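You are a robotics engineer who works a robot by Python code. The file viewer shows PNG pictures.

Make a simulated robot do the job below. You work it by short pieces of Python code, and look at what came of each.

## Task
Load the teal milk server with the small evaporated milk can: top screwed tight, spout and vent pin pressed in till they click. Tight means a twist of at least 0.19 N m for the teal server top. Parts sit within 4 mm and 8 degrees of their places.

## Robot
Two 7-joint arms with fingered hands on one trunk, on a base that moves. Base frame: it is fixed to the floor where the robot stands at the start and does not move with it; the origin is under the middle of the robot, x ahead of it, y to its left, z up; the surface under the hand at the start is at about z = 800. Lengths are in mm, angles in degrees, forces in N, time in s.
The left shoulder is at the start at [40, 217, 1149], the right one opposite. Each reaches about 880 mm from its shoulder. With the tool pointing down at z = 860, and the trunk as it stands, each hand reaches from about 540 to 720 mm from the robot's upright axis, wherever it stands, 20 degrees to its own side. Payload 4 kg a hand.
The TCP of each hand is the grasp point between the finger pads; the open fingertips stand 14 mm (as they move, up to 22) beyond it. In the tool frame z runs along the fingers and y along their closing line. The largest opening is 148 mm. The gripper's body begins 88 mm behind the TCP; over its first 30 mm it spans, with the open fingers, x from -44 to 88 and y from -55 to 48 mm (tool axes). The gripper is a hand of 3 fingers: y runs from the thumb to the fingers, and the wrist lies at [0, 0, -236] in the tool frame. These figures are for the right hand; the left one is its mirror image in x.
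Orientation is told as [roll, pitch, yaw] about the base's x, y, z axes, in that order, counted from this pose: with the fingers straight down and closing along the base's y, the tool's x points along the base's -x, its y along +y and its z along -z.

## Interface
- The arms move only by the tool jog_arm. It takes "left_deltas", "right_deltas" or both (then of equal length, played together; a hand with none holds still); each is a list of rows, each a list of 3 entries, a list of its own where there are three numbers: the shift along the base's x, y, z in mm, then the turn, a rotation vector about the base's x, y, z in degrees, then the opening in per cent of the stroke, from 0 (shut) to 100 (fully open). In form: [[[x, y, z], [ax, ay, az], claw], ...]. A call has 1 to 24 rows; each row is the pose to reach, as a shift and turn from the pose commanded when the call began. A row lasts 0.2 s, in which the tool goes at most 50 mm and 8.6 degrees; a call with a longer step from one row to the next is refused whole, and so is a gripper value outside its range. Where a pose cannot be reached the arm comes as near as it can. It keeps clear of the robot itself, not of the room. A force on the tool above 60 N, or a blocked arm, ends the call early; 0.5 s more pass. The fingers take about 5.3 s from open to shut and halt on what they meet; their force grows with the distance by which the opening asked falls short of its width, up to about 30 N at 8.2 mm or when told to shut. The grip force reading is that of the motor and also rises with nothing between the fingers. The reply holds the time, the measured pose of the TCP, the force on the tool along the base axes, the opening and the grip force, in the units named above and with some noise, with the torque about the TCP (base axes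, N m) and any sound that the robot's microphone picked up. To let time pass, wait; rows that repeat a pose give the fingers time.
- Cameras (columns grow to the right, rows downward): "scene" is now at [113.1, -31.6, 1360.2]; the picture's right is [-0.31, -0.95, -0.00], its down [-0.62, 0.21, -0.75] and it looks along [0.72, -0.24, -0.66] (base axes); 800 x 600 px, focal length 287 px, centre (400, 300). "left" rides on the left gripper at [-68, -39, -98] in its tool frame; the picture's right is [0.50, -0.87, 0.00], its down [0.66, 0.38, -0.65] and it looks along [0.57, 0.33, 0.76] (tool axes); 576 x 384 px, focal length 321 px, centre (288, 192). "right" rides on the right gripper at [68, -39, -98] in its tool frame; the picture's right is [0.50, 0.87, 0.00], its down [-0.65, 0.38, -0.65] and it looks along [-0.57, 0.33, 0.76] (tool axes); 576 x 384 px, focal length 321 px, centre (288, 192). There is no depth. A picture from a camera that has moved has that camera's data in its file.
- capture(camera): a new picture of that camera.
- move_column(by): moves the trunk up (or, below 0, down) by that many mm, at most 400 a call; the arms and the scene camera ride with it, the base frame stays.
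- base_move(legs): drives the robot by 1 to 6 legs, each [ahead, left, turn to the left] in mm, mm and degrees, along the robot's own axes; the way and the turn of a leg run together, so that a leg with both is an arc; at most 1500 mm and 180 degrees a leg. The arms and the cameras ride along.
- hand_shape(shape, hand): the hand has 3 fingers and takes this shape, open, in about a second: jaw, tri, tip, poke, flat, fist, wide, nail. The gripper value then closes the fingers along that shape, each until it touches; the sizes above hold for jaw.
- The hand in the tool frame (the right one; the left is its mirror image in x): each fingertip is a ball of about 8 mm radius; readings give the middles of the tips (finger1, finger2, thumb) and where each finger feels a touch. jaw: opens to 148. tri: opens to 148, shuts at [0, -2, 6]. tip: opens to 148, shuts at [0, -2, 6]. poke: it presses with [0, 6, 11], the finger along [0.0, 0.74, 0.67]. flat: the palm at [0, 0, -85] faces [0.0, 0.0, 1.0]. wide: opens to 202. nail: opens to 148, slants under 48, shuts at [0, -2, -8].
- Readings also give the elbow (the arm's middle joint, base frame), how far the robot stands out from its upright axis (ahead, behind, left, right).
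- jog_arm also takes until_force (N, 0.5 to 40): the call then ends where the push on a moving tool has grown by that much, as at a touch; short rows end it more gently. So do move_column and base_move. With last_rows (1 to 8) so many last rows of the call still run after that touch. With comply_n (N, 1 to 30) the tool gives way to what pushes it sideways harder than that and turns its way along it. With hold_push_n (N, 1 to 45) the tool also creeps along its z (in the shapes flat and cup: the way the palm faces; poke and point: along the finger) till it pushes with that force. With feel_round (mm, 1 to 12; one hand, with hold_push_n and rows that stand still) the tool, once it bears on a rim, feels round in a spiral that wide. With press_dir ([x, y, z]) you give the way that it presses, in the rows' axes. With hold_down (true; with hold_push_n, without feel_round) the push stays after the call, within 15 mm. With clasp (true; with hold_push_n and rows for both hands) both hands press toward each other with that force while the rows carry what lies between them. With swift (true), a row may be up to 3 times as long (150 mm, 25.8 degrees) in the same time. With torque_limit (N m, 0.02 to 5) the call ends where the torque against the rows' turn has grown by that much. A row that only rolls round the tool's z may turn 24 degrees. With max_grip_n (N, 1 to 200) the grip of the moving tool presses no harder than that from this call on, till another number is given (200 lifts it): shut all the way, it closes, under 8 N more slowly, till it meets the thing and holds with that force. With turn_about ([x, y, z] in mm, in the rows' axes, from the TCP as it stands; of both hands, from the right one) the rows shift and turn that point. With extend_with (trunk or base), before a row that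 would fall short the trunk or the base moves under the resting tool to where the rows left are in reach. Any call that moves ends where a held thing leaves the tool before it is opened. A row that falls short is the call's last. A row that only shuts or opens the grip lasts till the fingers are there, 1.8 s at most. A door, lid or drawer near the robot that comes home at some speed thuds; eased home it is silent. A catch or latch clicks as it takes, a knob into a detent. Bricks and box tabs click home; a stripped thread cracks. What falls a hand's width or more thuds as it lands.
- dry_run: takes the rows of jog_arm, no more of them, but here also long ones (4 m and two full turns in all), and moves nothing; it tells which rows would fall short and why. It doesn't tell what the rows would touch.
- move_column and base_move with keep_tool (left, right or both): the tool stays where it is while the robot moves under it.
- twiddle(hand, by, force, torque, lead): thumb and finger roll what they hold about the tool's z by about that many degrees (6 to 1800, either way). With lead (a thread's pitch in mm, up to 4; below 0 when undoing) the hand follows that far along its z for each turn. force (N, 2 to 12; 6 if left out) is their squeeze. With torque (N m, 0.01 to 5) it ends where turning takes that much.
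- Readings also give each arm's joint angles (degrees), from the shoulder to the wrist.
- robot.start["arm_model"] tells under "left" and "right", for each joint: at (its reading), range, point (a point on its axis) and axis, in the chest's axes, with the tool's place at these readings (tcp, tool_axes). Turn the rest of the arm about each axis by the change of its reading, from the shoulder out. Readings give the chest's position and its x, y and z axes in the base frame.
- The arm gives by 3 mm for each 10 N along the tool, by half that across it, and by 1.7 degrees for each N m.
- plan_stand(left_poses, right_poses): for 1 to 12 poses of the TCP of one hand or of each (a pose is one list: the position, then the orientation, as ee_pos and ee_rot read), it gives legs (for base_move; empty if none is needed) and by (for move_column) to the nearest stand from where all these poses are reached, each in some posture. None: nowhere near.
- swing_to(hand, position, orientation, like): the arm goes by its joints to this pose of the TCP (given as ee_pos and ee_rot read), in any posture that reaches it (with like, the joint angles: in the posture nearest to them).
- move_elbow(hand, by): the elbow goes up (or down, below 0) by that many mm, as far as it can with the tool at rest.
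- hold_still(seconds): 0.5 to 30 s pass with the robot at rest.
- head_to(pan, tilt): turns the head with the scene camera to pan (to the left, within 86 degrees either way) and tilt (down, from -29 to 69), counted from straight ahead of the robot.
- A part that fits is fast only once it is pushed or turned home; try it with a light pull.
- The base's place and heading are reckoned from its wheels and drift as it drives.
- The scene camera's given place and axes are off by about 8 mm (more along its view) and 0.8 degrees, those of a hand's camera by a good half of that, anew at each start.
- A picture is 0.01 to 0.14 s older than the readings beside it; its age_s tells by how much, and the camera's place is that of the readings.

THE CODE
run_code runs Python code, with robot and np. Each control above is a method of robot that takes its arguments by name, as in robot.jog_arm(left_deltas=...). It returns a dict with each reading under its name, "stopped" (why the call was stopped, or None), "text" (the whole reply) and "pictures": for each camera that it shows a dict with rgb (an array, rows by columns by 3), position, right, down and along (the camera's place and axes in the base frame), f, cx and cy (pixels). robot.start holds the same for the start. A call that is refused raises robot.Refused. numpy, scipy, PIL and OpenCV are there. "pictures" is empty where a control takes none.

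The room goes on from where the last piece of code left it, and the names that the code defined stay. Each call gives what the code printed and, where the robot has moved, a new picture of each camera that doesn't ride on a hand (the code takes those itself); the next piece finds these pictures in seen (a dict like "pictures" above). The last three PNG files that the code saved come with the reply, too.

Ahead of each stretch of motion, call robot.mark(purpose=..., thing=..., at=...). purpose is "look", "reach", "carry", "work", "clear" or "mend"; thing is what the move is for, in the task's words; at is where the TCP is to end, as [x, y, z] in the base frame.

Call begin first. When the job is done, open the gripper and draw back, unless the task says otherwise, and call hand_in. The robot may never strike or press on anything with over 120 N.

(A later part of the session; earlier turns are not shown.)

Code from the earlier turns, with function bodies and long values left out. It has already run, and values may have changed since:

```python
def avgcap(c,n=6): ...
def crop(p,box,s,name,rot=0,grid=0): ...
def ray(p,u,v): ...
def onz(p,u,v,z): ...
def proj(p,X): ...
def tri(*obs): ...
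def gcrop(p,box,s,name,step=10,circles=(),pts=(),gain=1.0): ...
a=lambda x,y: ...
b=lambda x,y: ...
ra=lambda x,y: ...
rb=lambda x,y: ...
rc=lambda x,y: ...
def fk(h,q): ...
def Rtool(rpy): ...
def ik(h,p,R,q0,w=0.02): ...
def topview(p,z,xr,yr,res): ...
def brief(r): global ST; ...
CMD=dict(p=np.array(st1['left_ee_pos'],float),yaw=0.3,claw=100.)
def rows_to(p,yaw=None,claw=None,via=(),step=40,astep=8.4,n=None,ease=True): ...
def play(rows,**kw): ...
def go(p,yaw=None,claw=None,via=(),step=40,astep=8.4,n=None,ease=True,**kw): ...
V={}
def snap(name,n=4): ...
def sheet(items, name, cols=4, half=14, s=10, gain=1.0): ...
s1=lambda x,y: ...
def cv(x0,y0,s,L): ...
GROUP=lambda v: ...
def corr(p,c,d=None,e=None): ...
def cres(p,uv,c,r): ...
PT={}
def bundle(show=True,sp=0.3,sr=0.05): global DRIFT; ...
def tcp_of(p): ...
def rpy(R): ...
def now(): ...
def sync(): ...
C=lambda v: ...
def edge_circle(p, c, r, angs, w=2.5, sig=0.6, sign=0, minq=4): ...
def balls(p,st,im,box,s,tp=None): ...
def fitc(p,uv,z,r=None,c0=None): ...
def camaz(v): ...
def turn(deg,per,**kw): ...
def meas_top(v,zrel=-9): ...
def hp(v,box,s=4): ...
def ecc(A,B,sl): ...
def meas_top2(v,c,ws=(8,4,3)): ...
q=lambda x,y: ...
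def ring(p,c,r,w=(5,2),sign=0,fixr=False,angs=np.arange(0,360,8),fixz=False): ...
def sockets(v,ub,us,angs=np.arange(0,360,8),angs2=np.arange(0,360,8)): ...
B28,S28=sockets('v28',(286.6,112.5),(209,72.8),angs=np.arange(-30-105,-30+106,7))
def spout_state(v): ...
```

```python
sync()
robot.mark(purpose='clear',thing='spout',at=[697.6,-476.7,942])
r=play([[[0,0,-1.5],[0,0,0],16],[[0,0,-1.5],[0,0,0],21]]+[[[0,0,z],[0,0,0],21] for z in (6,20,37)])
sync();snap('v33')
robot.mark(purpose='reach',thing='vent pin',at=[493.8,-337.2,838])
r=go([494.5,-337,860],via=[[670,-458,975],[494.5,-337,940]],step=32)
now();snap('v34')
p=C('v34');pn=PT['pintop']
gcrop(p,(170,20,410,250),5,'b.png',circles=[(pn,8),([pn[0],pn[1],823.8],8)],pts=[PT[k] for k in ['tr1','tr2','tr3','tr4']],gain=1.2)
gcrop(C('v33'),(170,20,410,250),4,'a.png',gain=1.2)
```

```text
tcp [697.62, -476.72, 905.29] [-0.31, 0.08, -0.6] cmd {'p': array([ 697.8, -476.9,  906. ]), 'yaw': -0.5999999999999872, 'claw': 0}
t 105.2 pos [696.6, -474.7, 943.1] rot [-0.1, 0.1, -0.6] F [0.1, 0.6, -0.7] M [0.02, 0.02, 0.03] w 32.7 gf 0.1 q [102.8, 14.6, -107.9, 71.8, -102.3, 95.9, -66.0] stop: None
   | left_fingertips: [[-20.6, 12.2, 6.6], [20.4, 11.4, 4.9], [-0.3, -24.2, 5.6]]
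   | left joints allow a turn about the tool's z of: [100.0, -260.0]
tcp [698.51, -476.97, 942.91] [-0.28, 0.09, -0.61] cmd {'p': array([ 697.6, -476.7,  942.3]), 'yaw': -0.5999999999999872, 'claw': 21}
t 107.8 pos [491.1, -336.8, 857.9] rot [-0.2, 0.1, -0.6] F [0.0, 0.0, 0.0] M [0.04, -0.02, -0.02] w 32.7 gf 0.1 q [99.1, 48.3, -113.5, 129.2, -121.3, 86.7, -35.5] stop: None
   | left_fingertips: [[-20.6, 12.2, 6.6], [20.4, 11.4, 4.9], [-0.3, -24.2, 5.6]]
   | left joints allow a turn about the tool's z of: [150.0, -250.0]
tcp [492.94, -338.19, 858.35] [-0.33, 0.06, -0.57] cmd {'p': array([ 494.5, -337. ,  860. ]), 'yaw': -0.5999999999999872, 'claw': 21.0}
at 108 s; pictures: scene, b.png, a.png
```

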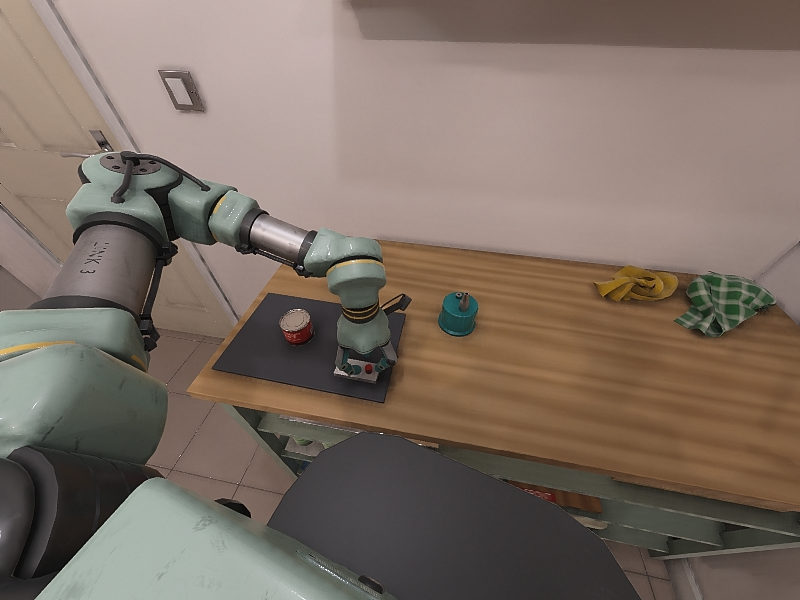

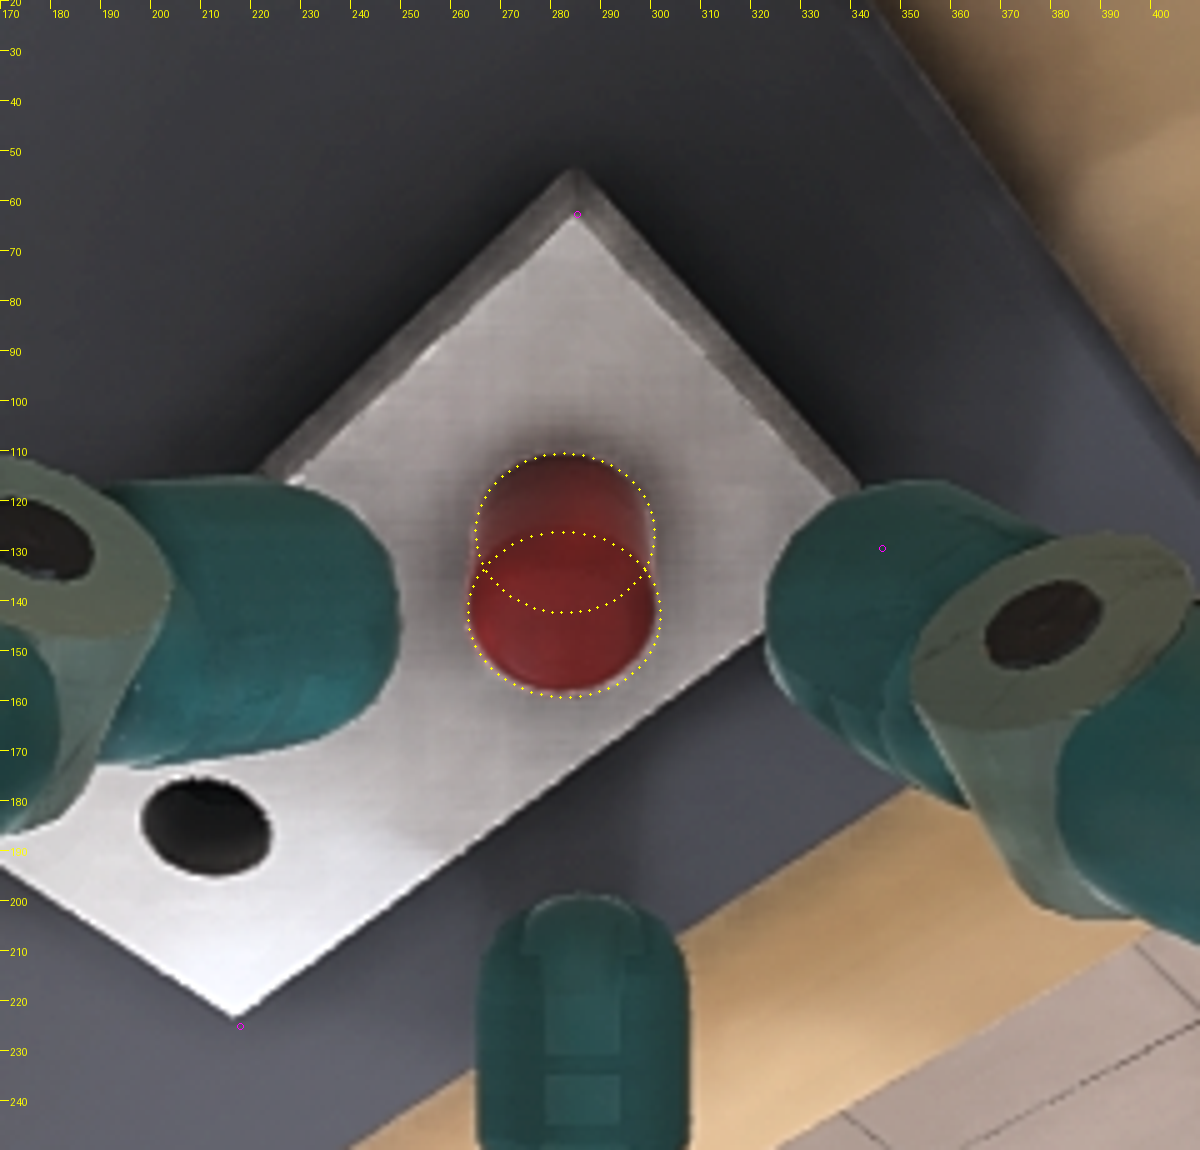

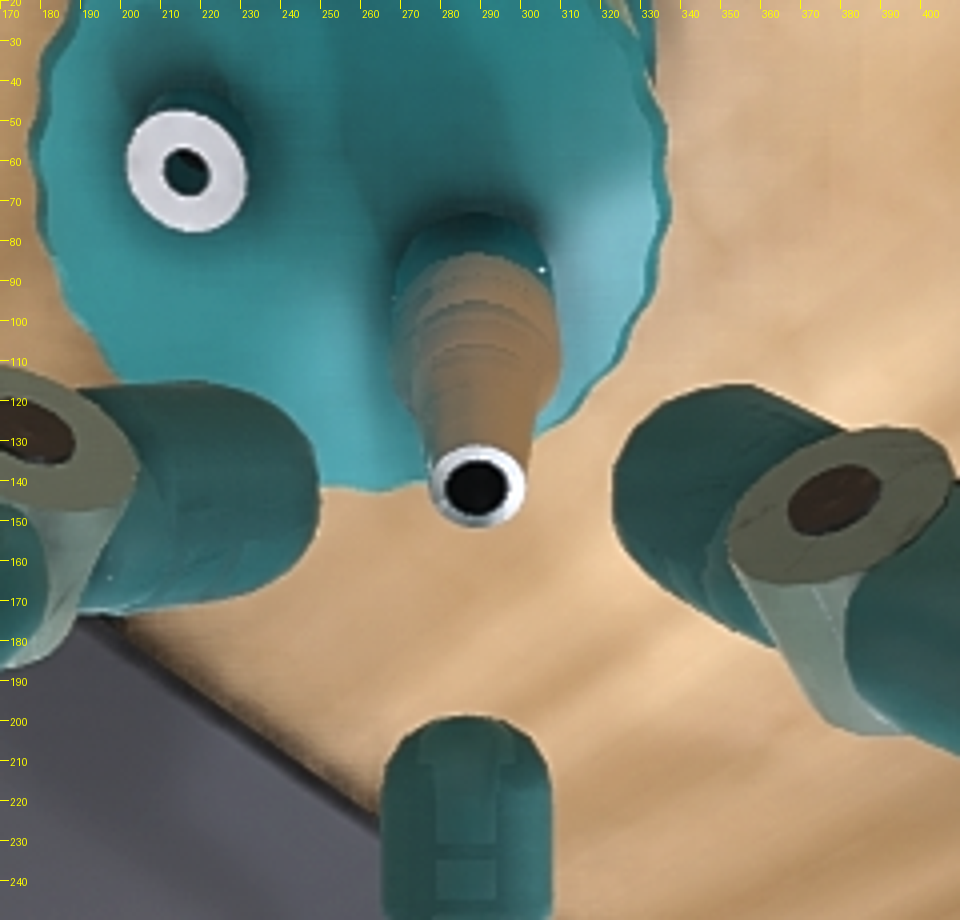

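```python
sync()
d=np.array([493.7,-336.8,837.3])-CMD['p'];print(d)
rows=[[[round(d[0]*.8,2),round(d[1],2),round(d[2]*k,2)],[0,0,0],17] for k in (.2,.43,.66,.82,.93,1)]
r=play(rows,until_force=2)
now();snap('v35')
p=C('v35');t,R=tcp_of(V['v35'])
cb,_,rms,_=ring(p,[493.7,-336.8,823.8],7.9,w=(5,2),angs=np.arange(-30-70,-30+71,5),fixr=True,fixz=True)
ct,_,rms2,_=ring(p,[493.7,-336.8,836.8],7.9,w=(5,2),angs=np.arange(150-100,150+101,5),fixr=True,fixz=True)
print(cb-t,rms,ct-t,rms2)
im=gcrop(p,(190,70,390,260),5,'b.png',circles=[(cb,7.9),(ct,7.9)],gain=1.3);balls(p,'v35',im,(190,70),5);im.save('b.png')
```

```text
tcp [492.94, -338.19, 858.35] [-0.33, 0.06, -0.57] cmd {'p': array([ 494.5, -337. ,  860. ]), 'yaw': -0.5999999999999872, 'claw': 21.0}
[  0.8   1.4 -21. ]
t 109.3 pos [491.4, -334.5, 840.4] rot [-0.1, 0.2, -0.6] F [-0.6, -0.2, -0.1] M [-0.04, -0.01, 0.0] w 26.5 gf 0.1 q [96.8, 48.2, -114.4, 128.3, -123.3, 85.3, -35.1] stop: None
   | left_fingertips: [[-17.0, 10.3, 5.1], [17.4, 9.9, 4.5], [-0.2, -21.3, 6.2]]
   | left joints allow a turn about the tool's z of: [150.0, -240.0]
tcp [493.54, -336.47, 840.16] [-0.28, 0.13, -0.6] cmd {'p': array([ 493.5, -336.8,  837.3]), 'yaw': -0.5999999999999872, 'claw': 17}
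[  0.1  -0.7 -16.4] 0.3808678270960951 [ 0.3 -0.6 -3.4] 0.6326537178639785
at 109 s; pictures: scene, b.png
```

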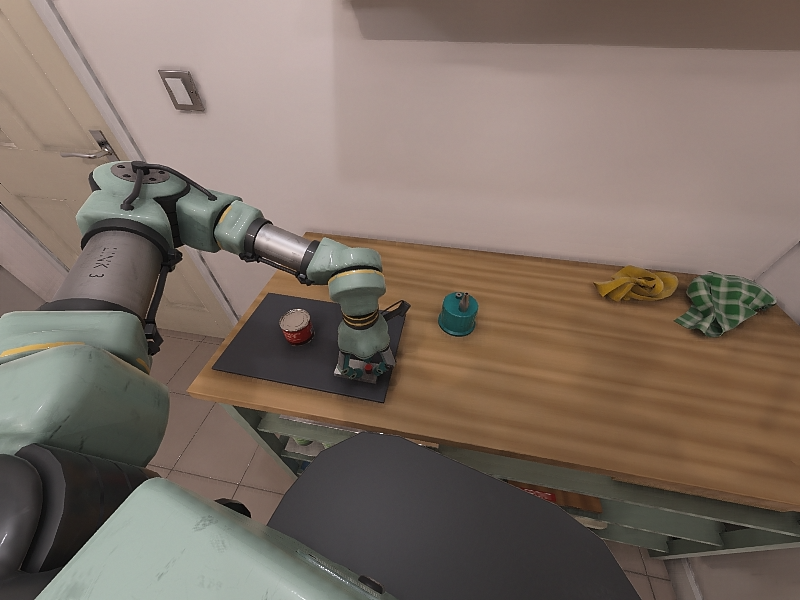

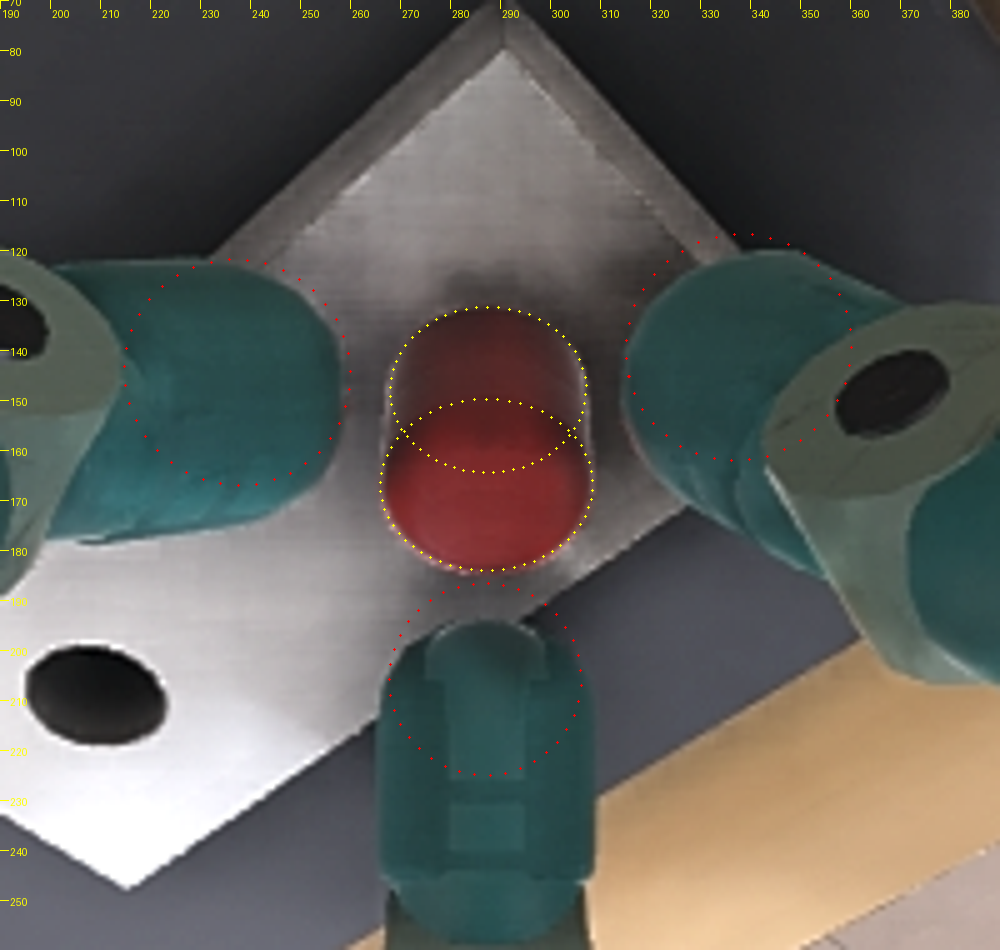

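```python
sync()
r=play([[[0,-0.5,-z],[0,0,0],17] for z in (1.5,3,4)],until_force=1.5)
now()
r=play([[[0,0,0.5 if r['left_contact_force'][2]>1.2 else 0],[0,0,0],0]],max_grip_n=15)
now();snap('v36')
p=C('v36');t,R=tcp_of(V['v36'])
cb,_,rms,_=ring(p,[493.7,-336.8,823.8],7.9,w=(5,2),angs=np.arange(-30-45,-30+46,5),fixr=True,fixz=True)
ct,_,rms2,_=ring(p,[493.7,-336.8,836.8],7.9,w=(5,2),angs=np.arange(150-80,150+81,5),fixr=True,fixz=True)
print(cb-t,rms,ct-t,rms2)
im=gcrop(p,(190,70,390,260),5,'b.png',circles=[(cb,7.9),(ct,7.9)],gain=1.3)
```

```text
tcp [493.54, -336.47, 840.16] [-0.28, 0.13, -0.6] cmd {'p': array([ 493.5, -336.8,  837.3]), 'yaw': -0.5999999999999872, 'claw': 17}
t 110.5 pos [493.1, -334.5, 834.8] rot [-0.2, 0.1, -0.6] F [0.6, -0.3, 0.0] M [0.0, 0.01, 0.02] w 26.7 gf 0.0 q [96.1, 48.0, -114.6, 127.9, -123.9, 84.8, -34.9] stop: None
   | left_fingertips: [[-17.0, 10.3, 5.1], [17.4, 9.9, 4.5], [-0.2, -21.3, 6.2]]
   | left_touch: [-, -, [5.2, -21.4, 15.3]]
   | left joints allow a turn about the tool's z of: [150.0, -240.0]
tcp [492.77, -336.74, 835.38] [-0.38, 0.11, -0.61] cmd {'p': array([ 493.5, -337. ,  836.2]), 'yaw': -0.5999999999999872, 'claw': 17}
t 112.1 pos [493.4, -333.5, 835.1] rot [-0.1, 0.1, -0.6] F [0.7, 2.0, 0.5] M [0.02, -0.01, 0.02] w 16.4 gf 14.6 q [96.1, 48.1, -114.6, 128.0, -124.0, 84.9, -34.8] stop: None
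   | left_mean force: [0.31, 0.57, 1.3]
   | left_fingertips: [[-9.5, 4.3, 5.5], [10.7, 5.5, 4.9], [0.2, -16.3, 3.7]]
   | left_touch: [[-6.1, 3.1, 4.9], [5.4, 2.6, 4.8], [0.1, -10.4, 3.8]]
   | left joints allow a turn about the tool's z of: [150.0, -240.0]
tcp [493.69, -336.26, 834.49] [-0.27, 0.06, -0.51] cmd {'p': array([ 493.5, -337. ,  836.2]), 'yaw': -0.5999999999999872, 'claw': 0}
[ -1.   -2.6 -10.7] 0.4003087308099762 [-1.1 -2.5  2.3] 0.5103058500034863
at 112 s; pictures: scene, b.png
```

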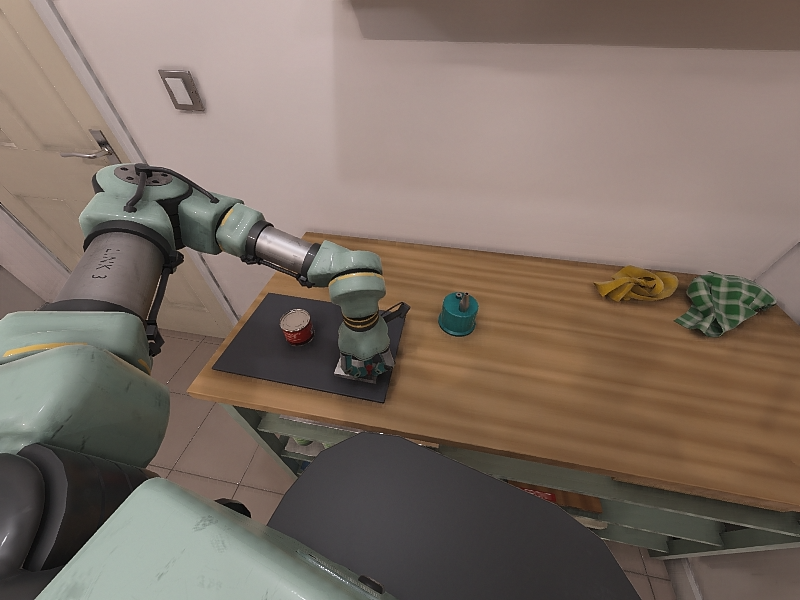

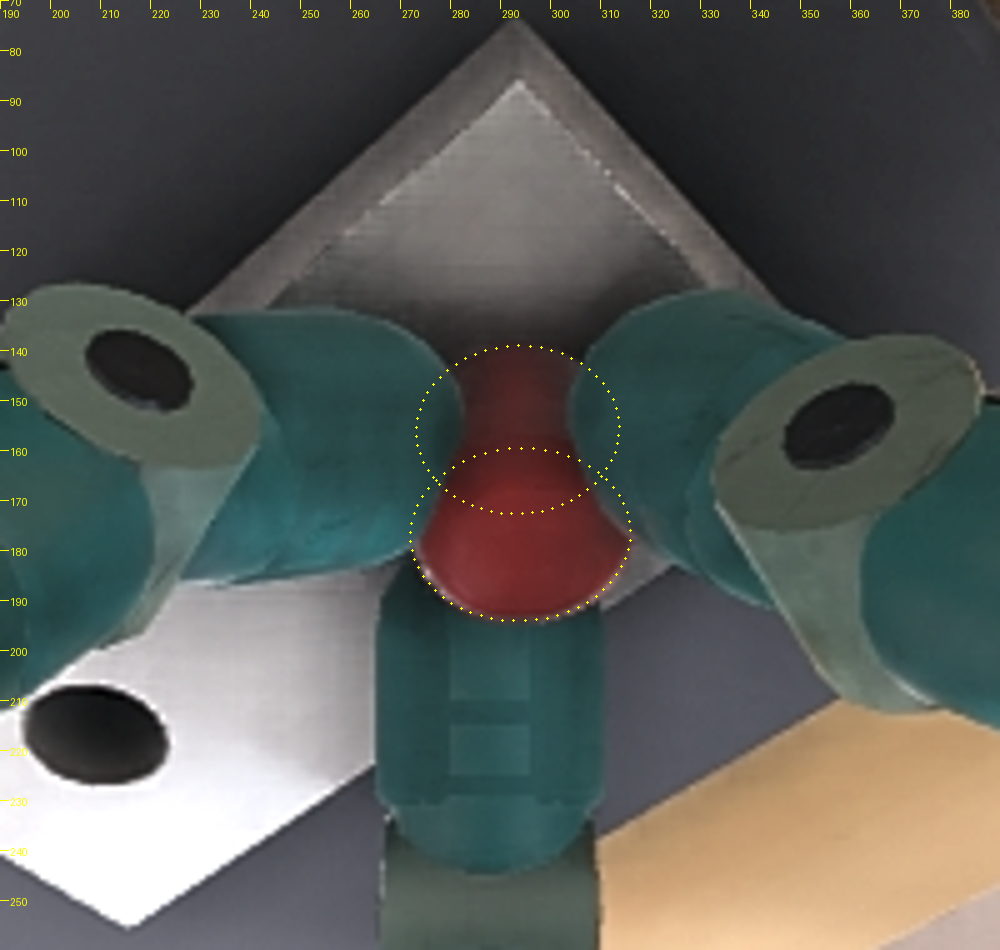

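```python
sync()
robot.mark(purpose='carry',thing='vent pin',at=[732.5,-455,890])
p0=CMD['p'].copy()
lift=[[[0.3,1.0,z],[0,0,0],0] for z in (1.5,6,12,20)]
CMD['p']=p0+[0.3,1,20]
tg=np.array([732.8,-455,912])
rest=rows_to(tg,via=[p0+[0,0,110],tg+[-15,10,85],tg+[0,0,70]],step=30)
CMD['p']=p0
rows=lift+[[[r_[0][0]+.3,r_[0][1]+1,r_[0][2]+20],r_[1],0] for r_ in rest]
print(np.array([r_[0] for r_ in rows[-6:]])+p0)
r=play(rows)
now();snap('v37');V['S15']=avgcap('scene');V['R15']=avgcap('right')
gcrop(C('v37'),(190,40,430,250),5,'b.png',gain=1.2);gcrop(C('S15'),(430,260,500,340),12,'c.png',gain=1.3)
gcrop(C('R15'),(440,285,500,345),14,'a.png',gain=1.3)
```

```text
tcp [493.69, -336.26, 834.49] [-0.27, 0.06, -0.51] cmd {'p': array([ 493.5, -337. ,  836.2]), 'yaw': -0.5999999999999872, 'claw': 0}
[[ 650.2 -412.9  965.5]
 [ 676.1 -425.9  968.9]
 [ 702.  -439.   967.3]
 [ 724.5 -450.5  953.8]
 [ 732.4 -454.8  926.6]
 [ 732.8 -455.   912. ]]
t 116.0 pos [733.1, -454.6, 913.5] rot [-0.1, 0.2, -0.6] F [0.3, -0.6, -0.1] M [0.0, -0.01, -0.02] w 16.4 gf 14.7 q [98.8, 12.7, -109.2, 60.5, -102.3, 95.0, -74.6] stop: None
   | left_fingertips: [[-9.5, 4.3, 5.5], [10.7, 5.5, 4.9], [0.2, -16.3, 3.7]]
   | left_touch: [[-5.2, 2.9, 5.2], [5.9, 2.0, 4.8], [-0.3, -10.3, 4.4]]
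   | left joints allow a turn about the tool's z of: [90.0, -250.0]
tcp [733.55, -455.97, 913.62] [-0.27, 0.17, -0.58] cmd {'p': array([ 732.8, -455. ,  912. ]), 'yaw': -0.5999999999999872, 'claw': 0}
at 116 s; pictures: scene, b.png, c.png, a.png
```

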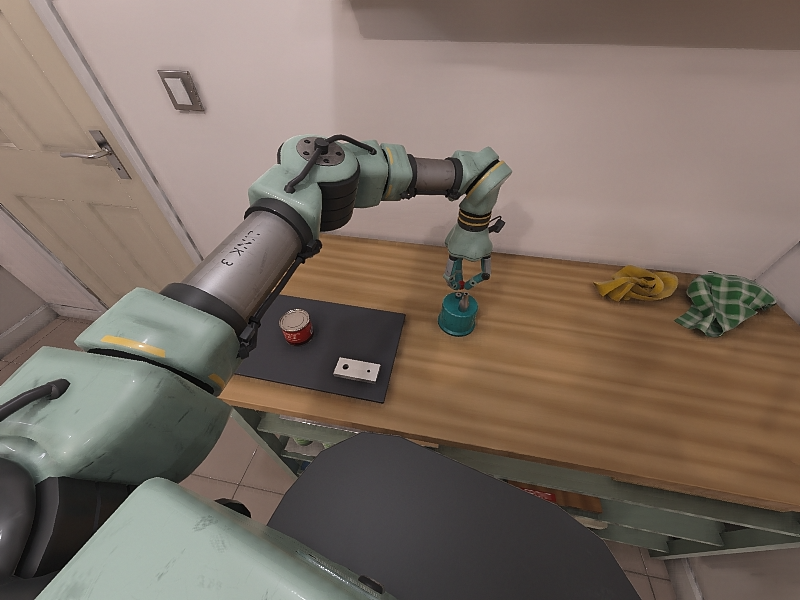

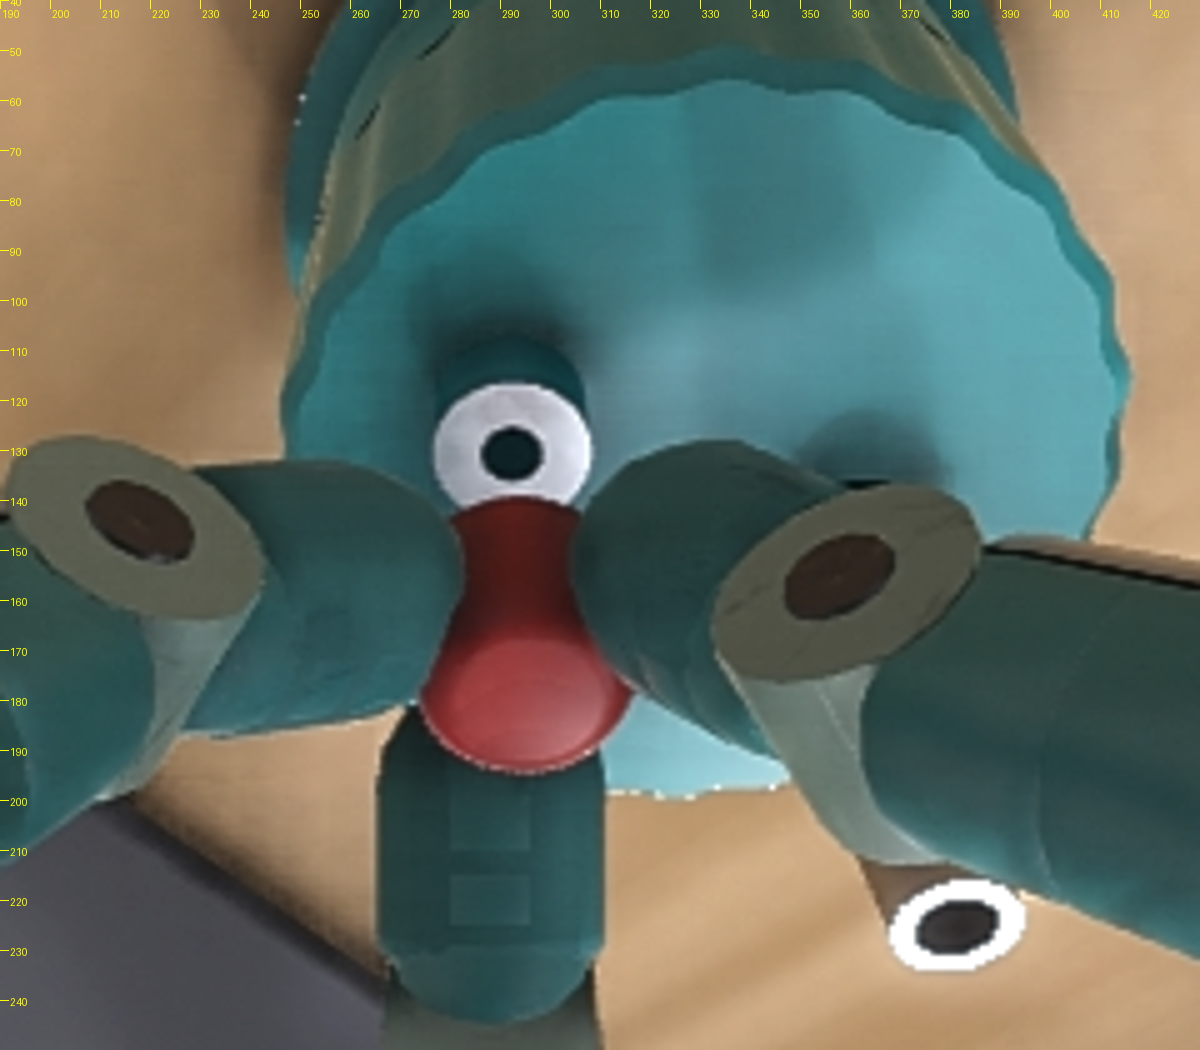

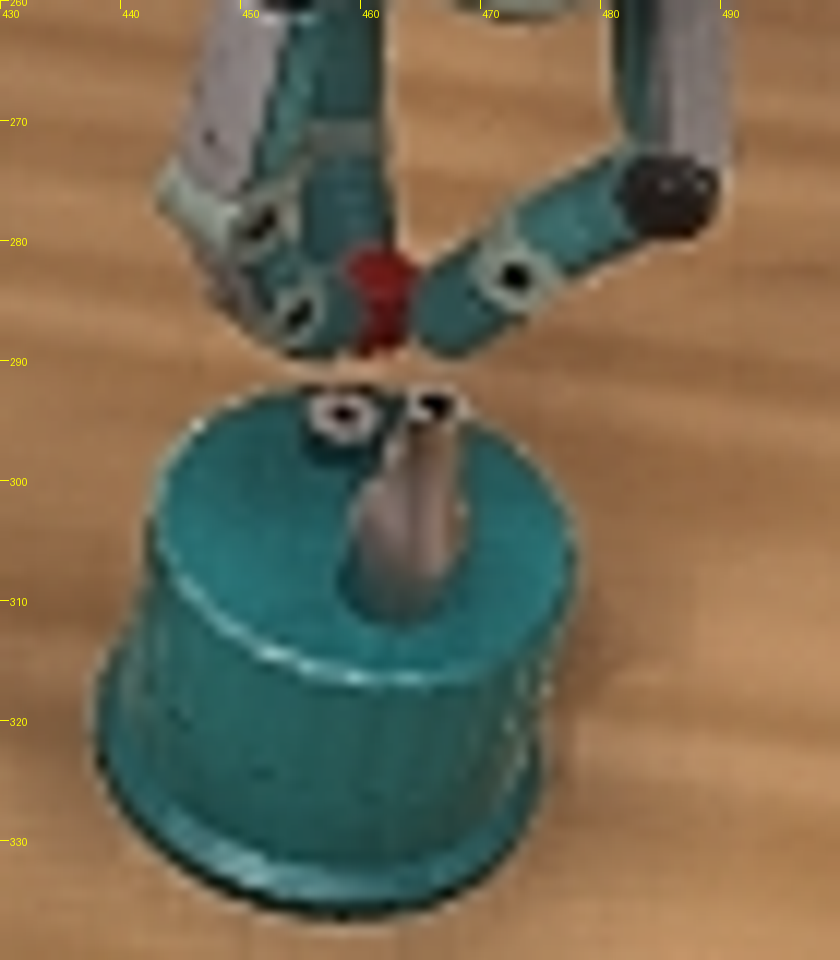

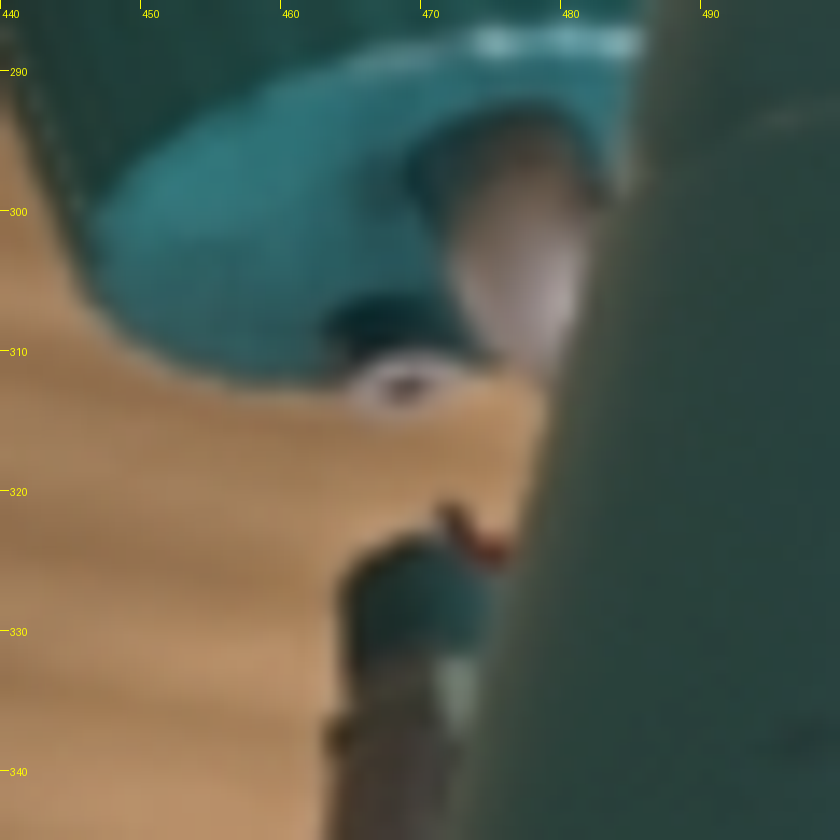

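```python
def pin_state(v,angs=np.arange(-30-120,-30+121,8),w=(9,4,2)):
    p=C(v);t,R=tcp_of(V[v])
    cs,_,rms,_=ring(p,[732,-457.8,879.4],7.09,w=w,sign=-1,angs=angs,fixr=True,fixz=True)
    cb,_,rms1,_=ring(p,t+[-1,-2.6,-10.7],7.9,w=(3,1.5),angs=np.arange(-30-35,-30+36,4),fixr=True,fixz=True)
    ct,_,rms2,_=ring(p,t+[-1.1,-2.5,2.3],7.9,w=(3,1.5),angs=np.arange(150-80,150+81,5),fixr=True,fixz=True)
    print(v,'socket',cs,'bot',cb-t,'top',ct-t,'socket-bot',cs-cb,'socket-top',cs-ct,np.round([rms,rms1,rms2],2).tolist())
    gcrop(p,(240,95,350,205),9,'b.png',circles=[(cb,7.9),(ct,7.9),(cs,7.09),(cs,2.75)],gain=1.2)
    return cs,cb,ct
cs,cb,ct=pin_state('v37')
# cross-check the stem tip in the right hand's camera
p=C('R15');o=np.array([440+405/14,285+387/14])-proj(p,cs)
print([(L,proj(p,cb-[0,0,L])+o) for L in (6,8,10)],(440+448/14,285+508/14))
```

```text
v37 socket [ 730.6 -457.5  879.4] bot [ -1.   -2.7 -10.7] top [-1.4 -2.6  2.3] socket-bot [ -1.9   1.2 -23.5] socket-top [ -1.6   1.1 -36.5] [0.13, 0.13, 0.4]
[(6, array([471.9, 322.7])), (8, array([471.4, 321.5])), (10, array([470.9, 320.4]))] (472.0, 321.2857142857143)
at 116 s; pictures: b.png
```

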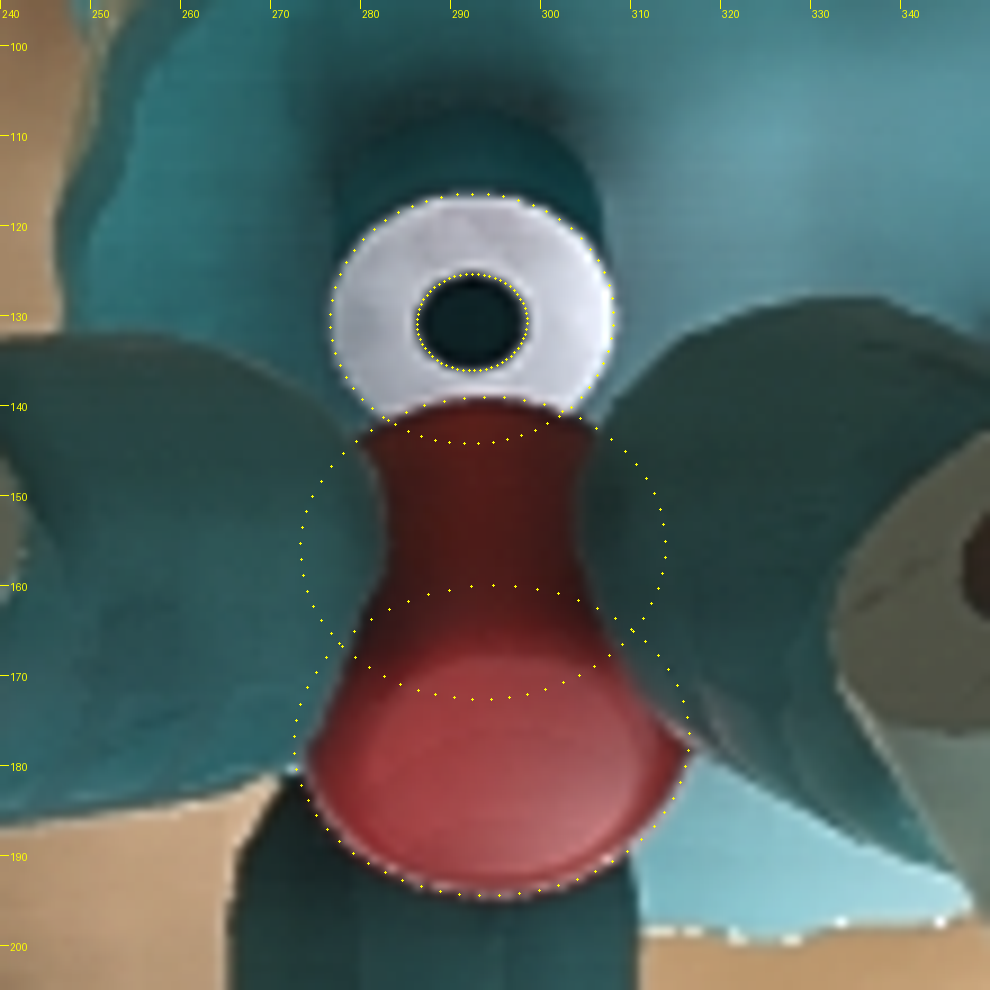

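```python
def zfit(v,cs):
    # height of the sockets from the known spacing to the spout's mouth, 40 mm above them
    p=C(v);sp_=cs+B28-S28+[0,0,40]
    c,_,rms,uv=ring(p,sp_,3.38,w=(5,2),sign=1,fixr=True,fixz=True)
    u1=proj(p,c);u2=proj(p,cs)
    for z in (878.4,879.4,880.4):
        a_=onz(p,*u1,z+40);b_=onz(p,*u2,z);print(z,(a_-b_)[:2],np.linalg.norm((a_-b_)[:2]).round(2),b_,round(rms,2))
zfit('v37',cs)
sync()
r=play([[[-1.2,.7,-4],[0,0,0],0],[[-1.9,1.2,-9],[0,0,0],0],[[-1.9,1.2,-12],[0,0,0],0]])
now();snap('v38');cs,cb,ct=pin_state('v38',angs=np.arange(-30-70,-30+71,5));zfit('v38',cs)
V['R16']=avgcap('right');gcrop(C('R16'),(450,295,490,335),20,'a.png',gain=1.3)
```

```text
878.4 [-35.2 -20. ] 40.47 [ 730.1 -457.2  878.4] 0.26
879.4 [-34.6 -19.9] 39.88 [ 730.6 -457.5  879.4] 0.26
880.4 [-33.9 -19.8] 39.28 [ 731.1 -457.7  880.4] 0.26
tcp [733.55, -455.97, 913.62] [-0.27, 0.17, -0.58] cmd {'p': array([ 732.8, -455. ,  912. ]), 'yaw': -0.5999999999999872, 'claw': 0}
t 117.2 pos [730.5, -452.1, 901.7] rot [-0.1, 0.1, -0.6] F [0.0, -0.5, 0.2] M [0.0, 0.01, 0.01] w 16.4 gf 15.2 q [97.8, 13.3, -109.2, 61.5, -102.7, 93.6, -73.5] stop: None
   | left_fingertips: [[-9.1, 5.2, 4.5], [10.7, 5.5, 4.9], [0.2, -16.3, 3.7]]
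   | left_touch: [[-5.6, 1.5, 5.5], [6.0, 1.6, 3.9], [-0.5, -10.6, 4.5]]
   | left joints allow a turn about the tool's z of: [90.0, -250.0]
tcp [731.66, -454.02, 901.14] [-0.2, 0.06, -0.61] cmd {'p': array([ 731.6, -454.8,  901.6]), 'yaw': -0.5999999999999872, 'claw': 0}
v38 socket [ 731.  -457.5  879.4] bot [ -1.   -2.5 -10.7] top [-1.4 -2.4  2.3] socket-bot [  0.3  -1.  -11. ] socket-top [  0.7  -1.1 -24. ] [0.2, 0.19, 0.45]
878.4 [-34.6 -20. ] 39.98 [ 730.4 -457.2  878.4] 0.39
879.4 [-33.9 -19.9] 39.28 [ 731.  -457.5  879.4] 0.39
880.4 [-33.1 -19.8] 38.59 [ 731.5 -457.8  880.4] 0.39
at 117 s; pictures: scene, b.png, a.png
```

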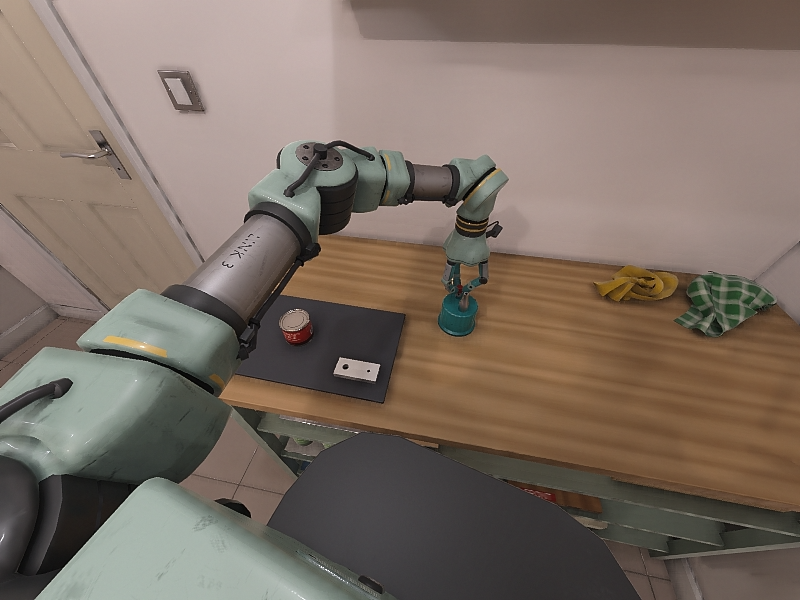

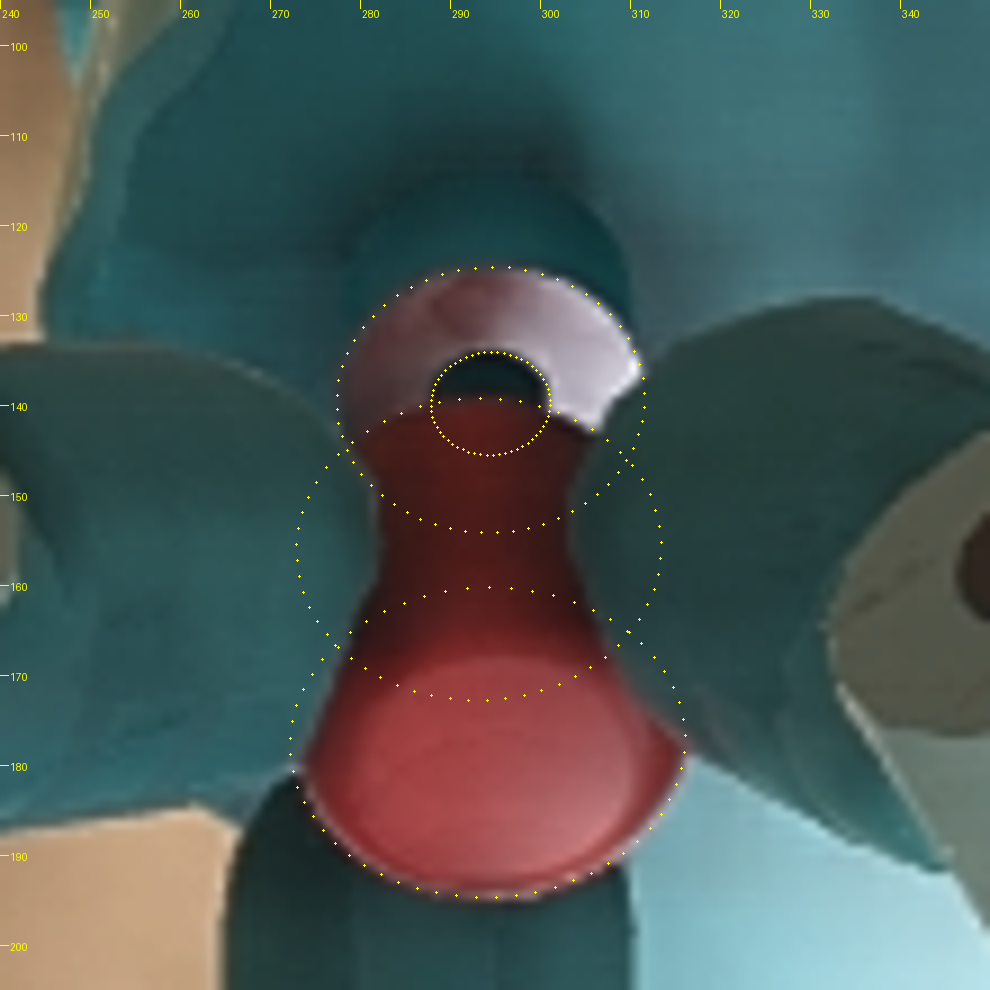

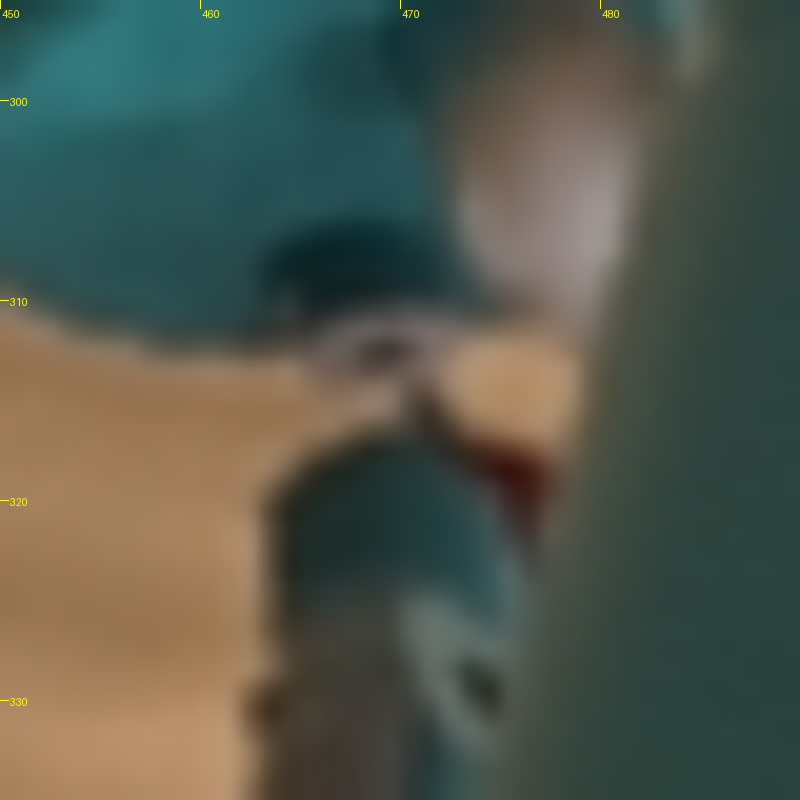

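```python
sync()
rows=[[[0.6,-1.1,-z],[0,0,0],0] for z in (1,2.5,4,5.5,7,8.5,10,11.5,12.5)]
r=play(rows,until_force=3)
now();snap('v39')
gcrop(C('v39'),(240,95,350,205),9,'b.png',gain=1.4)
V['R17']=avgcap('right');gcrop(C('R17'),(450,295,490,335),20,'a.png',gain=1.3)
```

```text
tcp [731.66, -454.02, 901.14] [-0.2, 0.06, -0.61] cmd {'p': array([ 731.6, -454.8,  901.6]), 'yaw': -0.5999999999999872, 'claw': 0}
t 119.0 pos [730.9, -453.9, 897.6] rot [-0.1, 0.2, -0.6] F [-0.5, -0.3, 0.8] M [-0.04, -0.01, 0.0] w 16.5 gf 15.4 q [97.2, 12.9, -109.2, 60.9, -102.8, 93.3, -73.5] stop: stopped in row 7 (left hand): the force on the tool changed by as much as was asked; the commanded pose now lies on the row's line, as far along as the tool got
   | left_fingertips: [[-9.1, 5.2, 4.5], [10.7, 5.5, 4.9], [0.2, -16.3, 3.7]]
   | left_touch: [[-4.8, 2.1, 4.8], [5.9, 2.5, 5.0], [-0.4, -10.8, 3.8]]
   | left joints allow a turn about the tool's z of: [90.0, -250.0]
   | stopped in row 7 (left hand): the force on the tool changed by as much as was asked; the commanded pose now lies on the row's line, as far along as the tool got
tcp [732.26, -454.31, 896.85] [-0.18, 0.15, -0.67] cmd {'p': array([ 730.9, -453.9,  897.6]), 'yaw': -0.5999999999999872, 'claw': 0}
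at 119 s; pictures: scene, b.png, a.png
```

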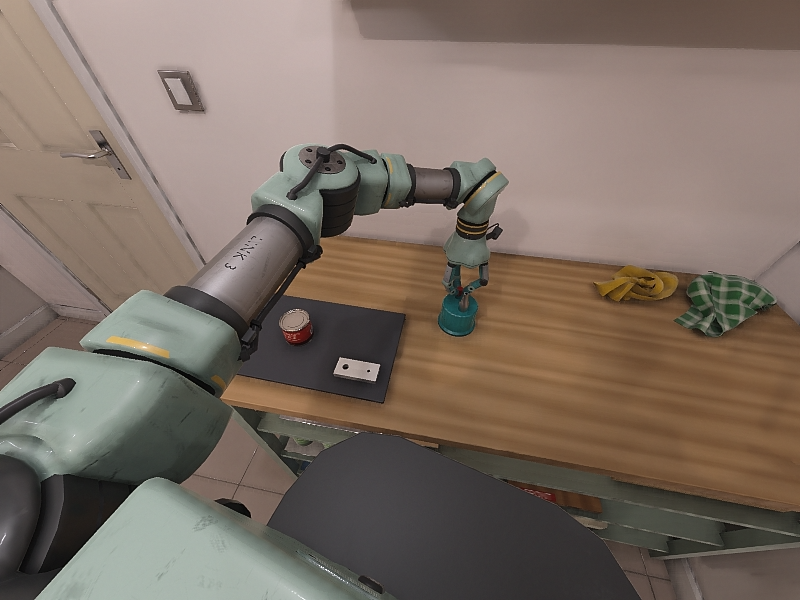

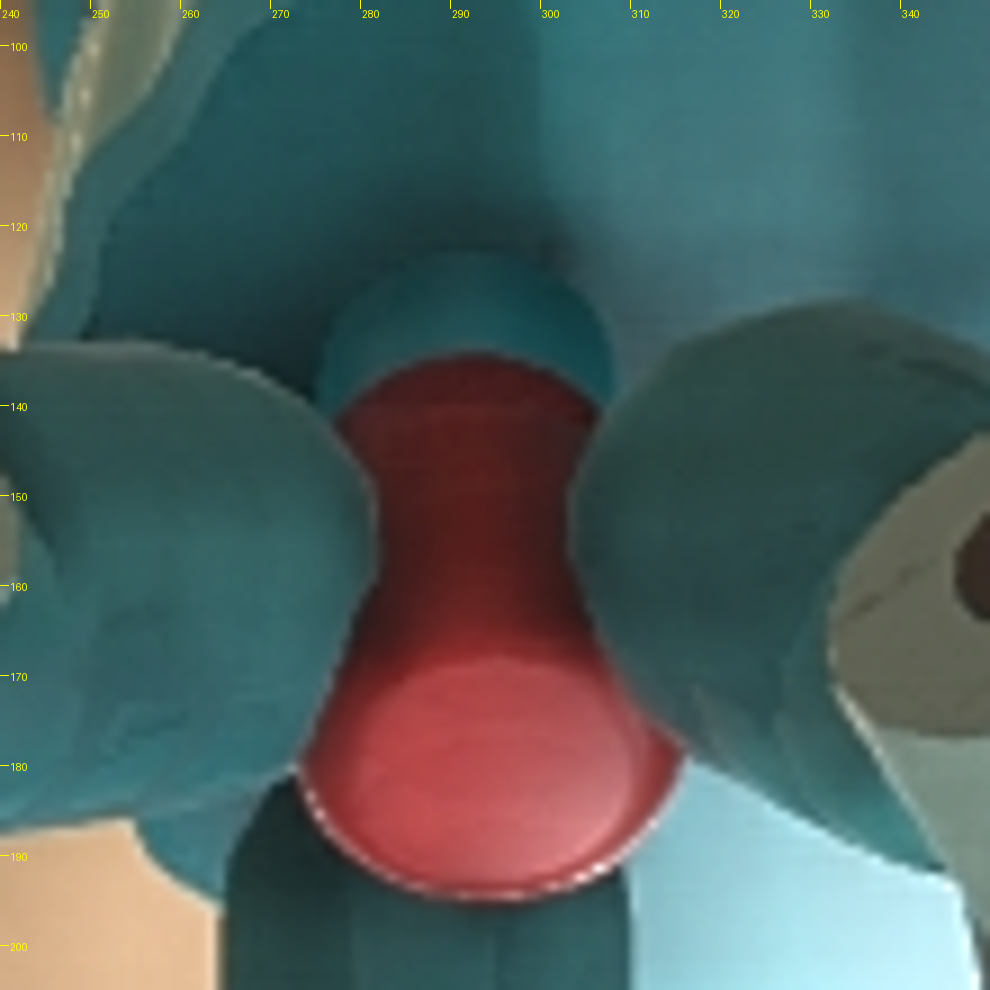

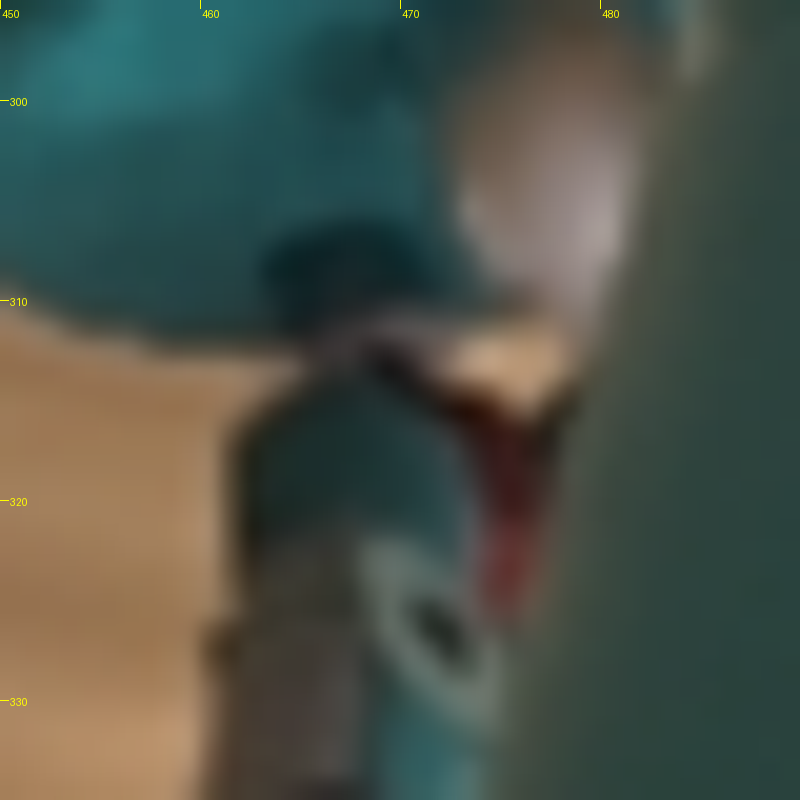

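```python
v='v39';p=C(v);t,R=tcp_of(V[v])
uv=cv(240,95,9,[(470,351),(420,358),(375,381),(342,415),(520,359),(565,381),(597,412)])
x,_,_=fitc(p,uv,879.4,7.09,c0=[731,-457.5]);print(x)
cs,_,rms,_=ring(p,np.r_[x,879.4],7.09,w=(1.5,),angs=np.arange(-30-55,-30+56,4),fixr=True,fixz=True);print(cs,rms)
ct,_,rms2,_=ring(p,t+[-1.1,-2.5,2.3],7.9,w=(3,1.5),angs=np.arange(150-80,150+81,5),fixr=True,fixz=True);print(ct-t)
cb=ct+[0.4,-0.1,-13];print(cs-cb)
zfit(v,cs)
for v in ['v33']:
    cs3,_,rms,_=ring(C(v),[732,-457.8,879.4],7.09,w=(9,4,2),sign=-1,fixr=True,fixz=True);zfit(v,cs3)
# pin in hand at the pick: tray hole versus hand
p=C('v36');t36,_=tcp_of(V['v36'])
print(onz(p,190+519/5,70+80/5,823.8),PT['tr2'],onz(p,190+128/5,70+929/5,823.8),PT['tr3'])
gcrop(C('v39'),(200,40,460,290),4,'b.png',gain=1.2)
```

```text
[ 730.5 -456. ]
[ 730.4 -456.   879.4] 0.12115783141601187
[-1.5 -2.3  2.3]
[-0.8  0.7 -6.8]
878.4 [-35.5 -20.1] 40.79 [ 729.8 -455.7  878.4] 0.22
879.4 [-34.7 -20. ] 40.03 [ 730.4 -456.   879.4] 0.22
880.4 [-33.8 -19.9] 39.27 [ 731.  -456.3  880.4] 0.22
878.4 [-34.3 -19.8] 39.63 [ 730.9 -457.4  878.4] 0.1
879.4 [-34.  -19.8] 39.3 [ 731.1 -457.8  879.4] 0.1
880.4 [-33.6 -19.7] 38.97 [ 731.3 -458.1  880.4] 0.1
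[ 517.2 -353.2  823.8] [ 517.3 -352.4  823.8] [ 460.  -273.6  823.8] [ 458.8 -272.   824. ]
at 119 s; pictures: b.png
```

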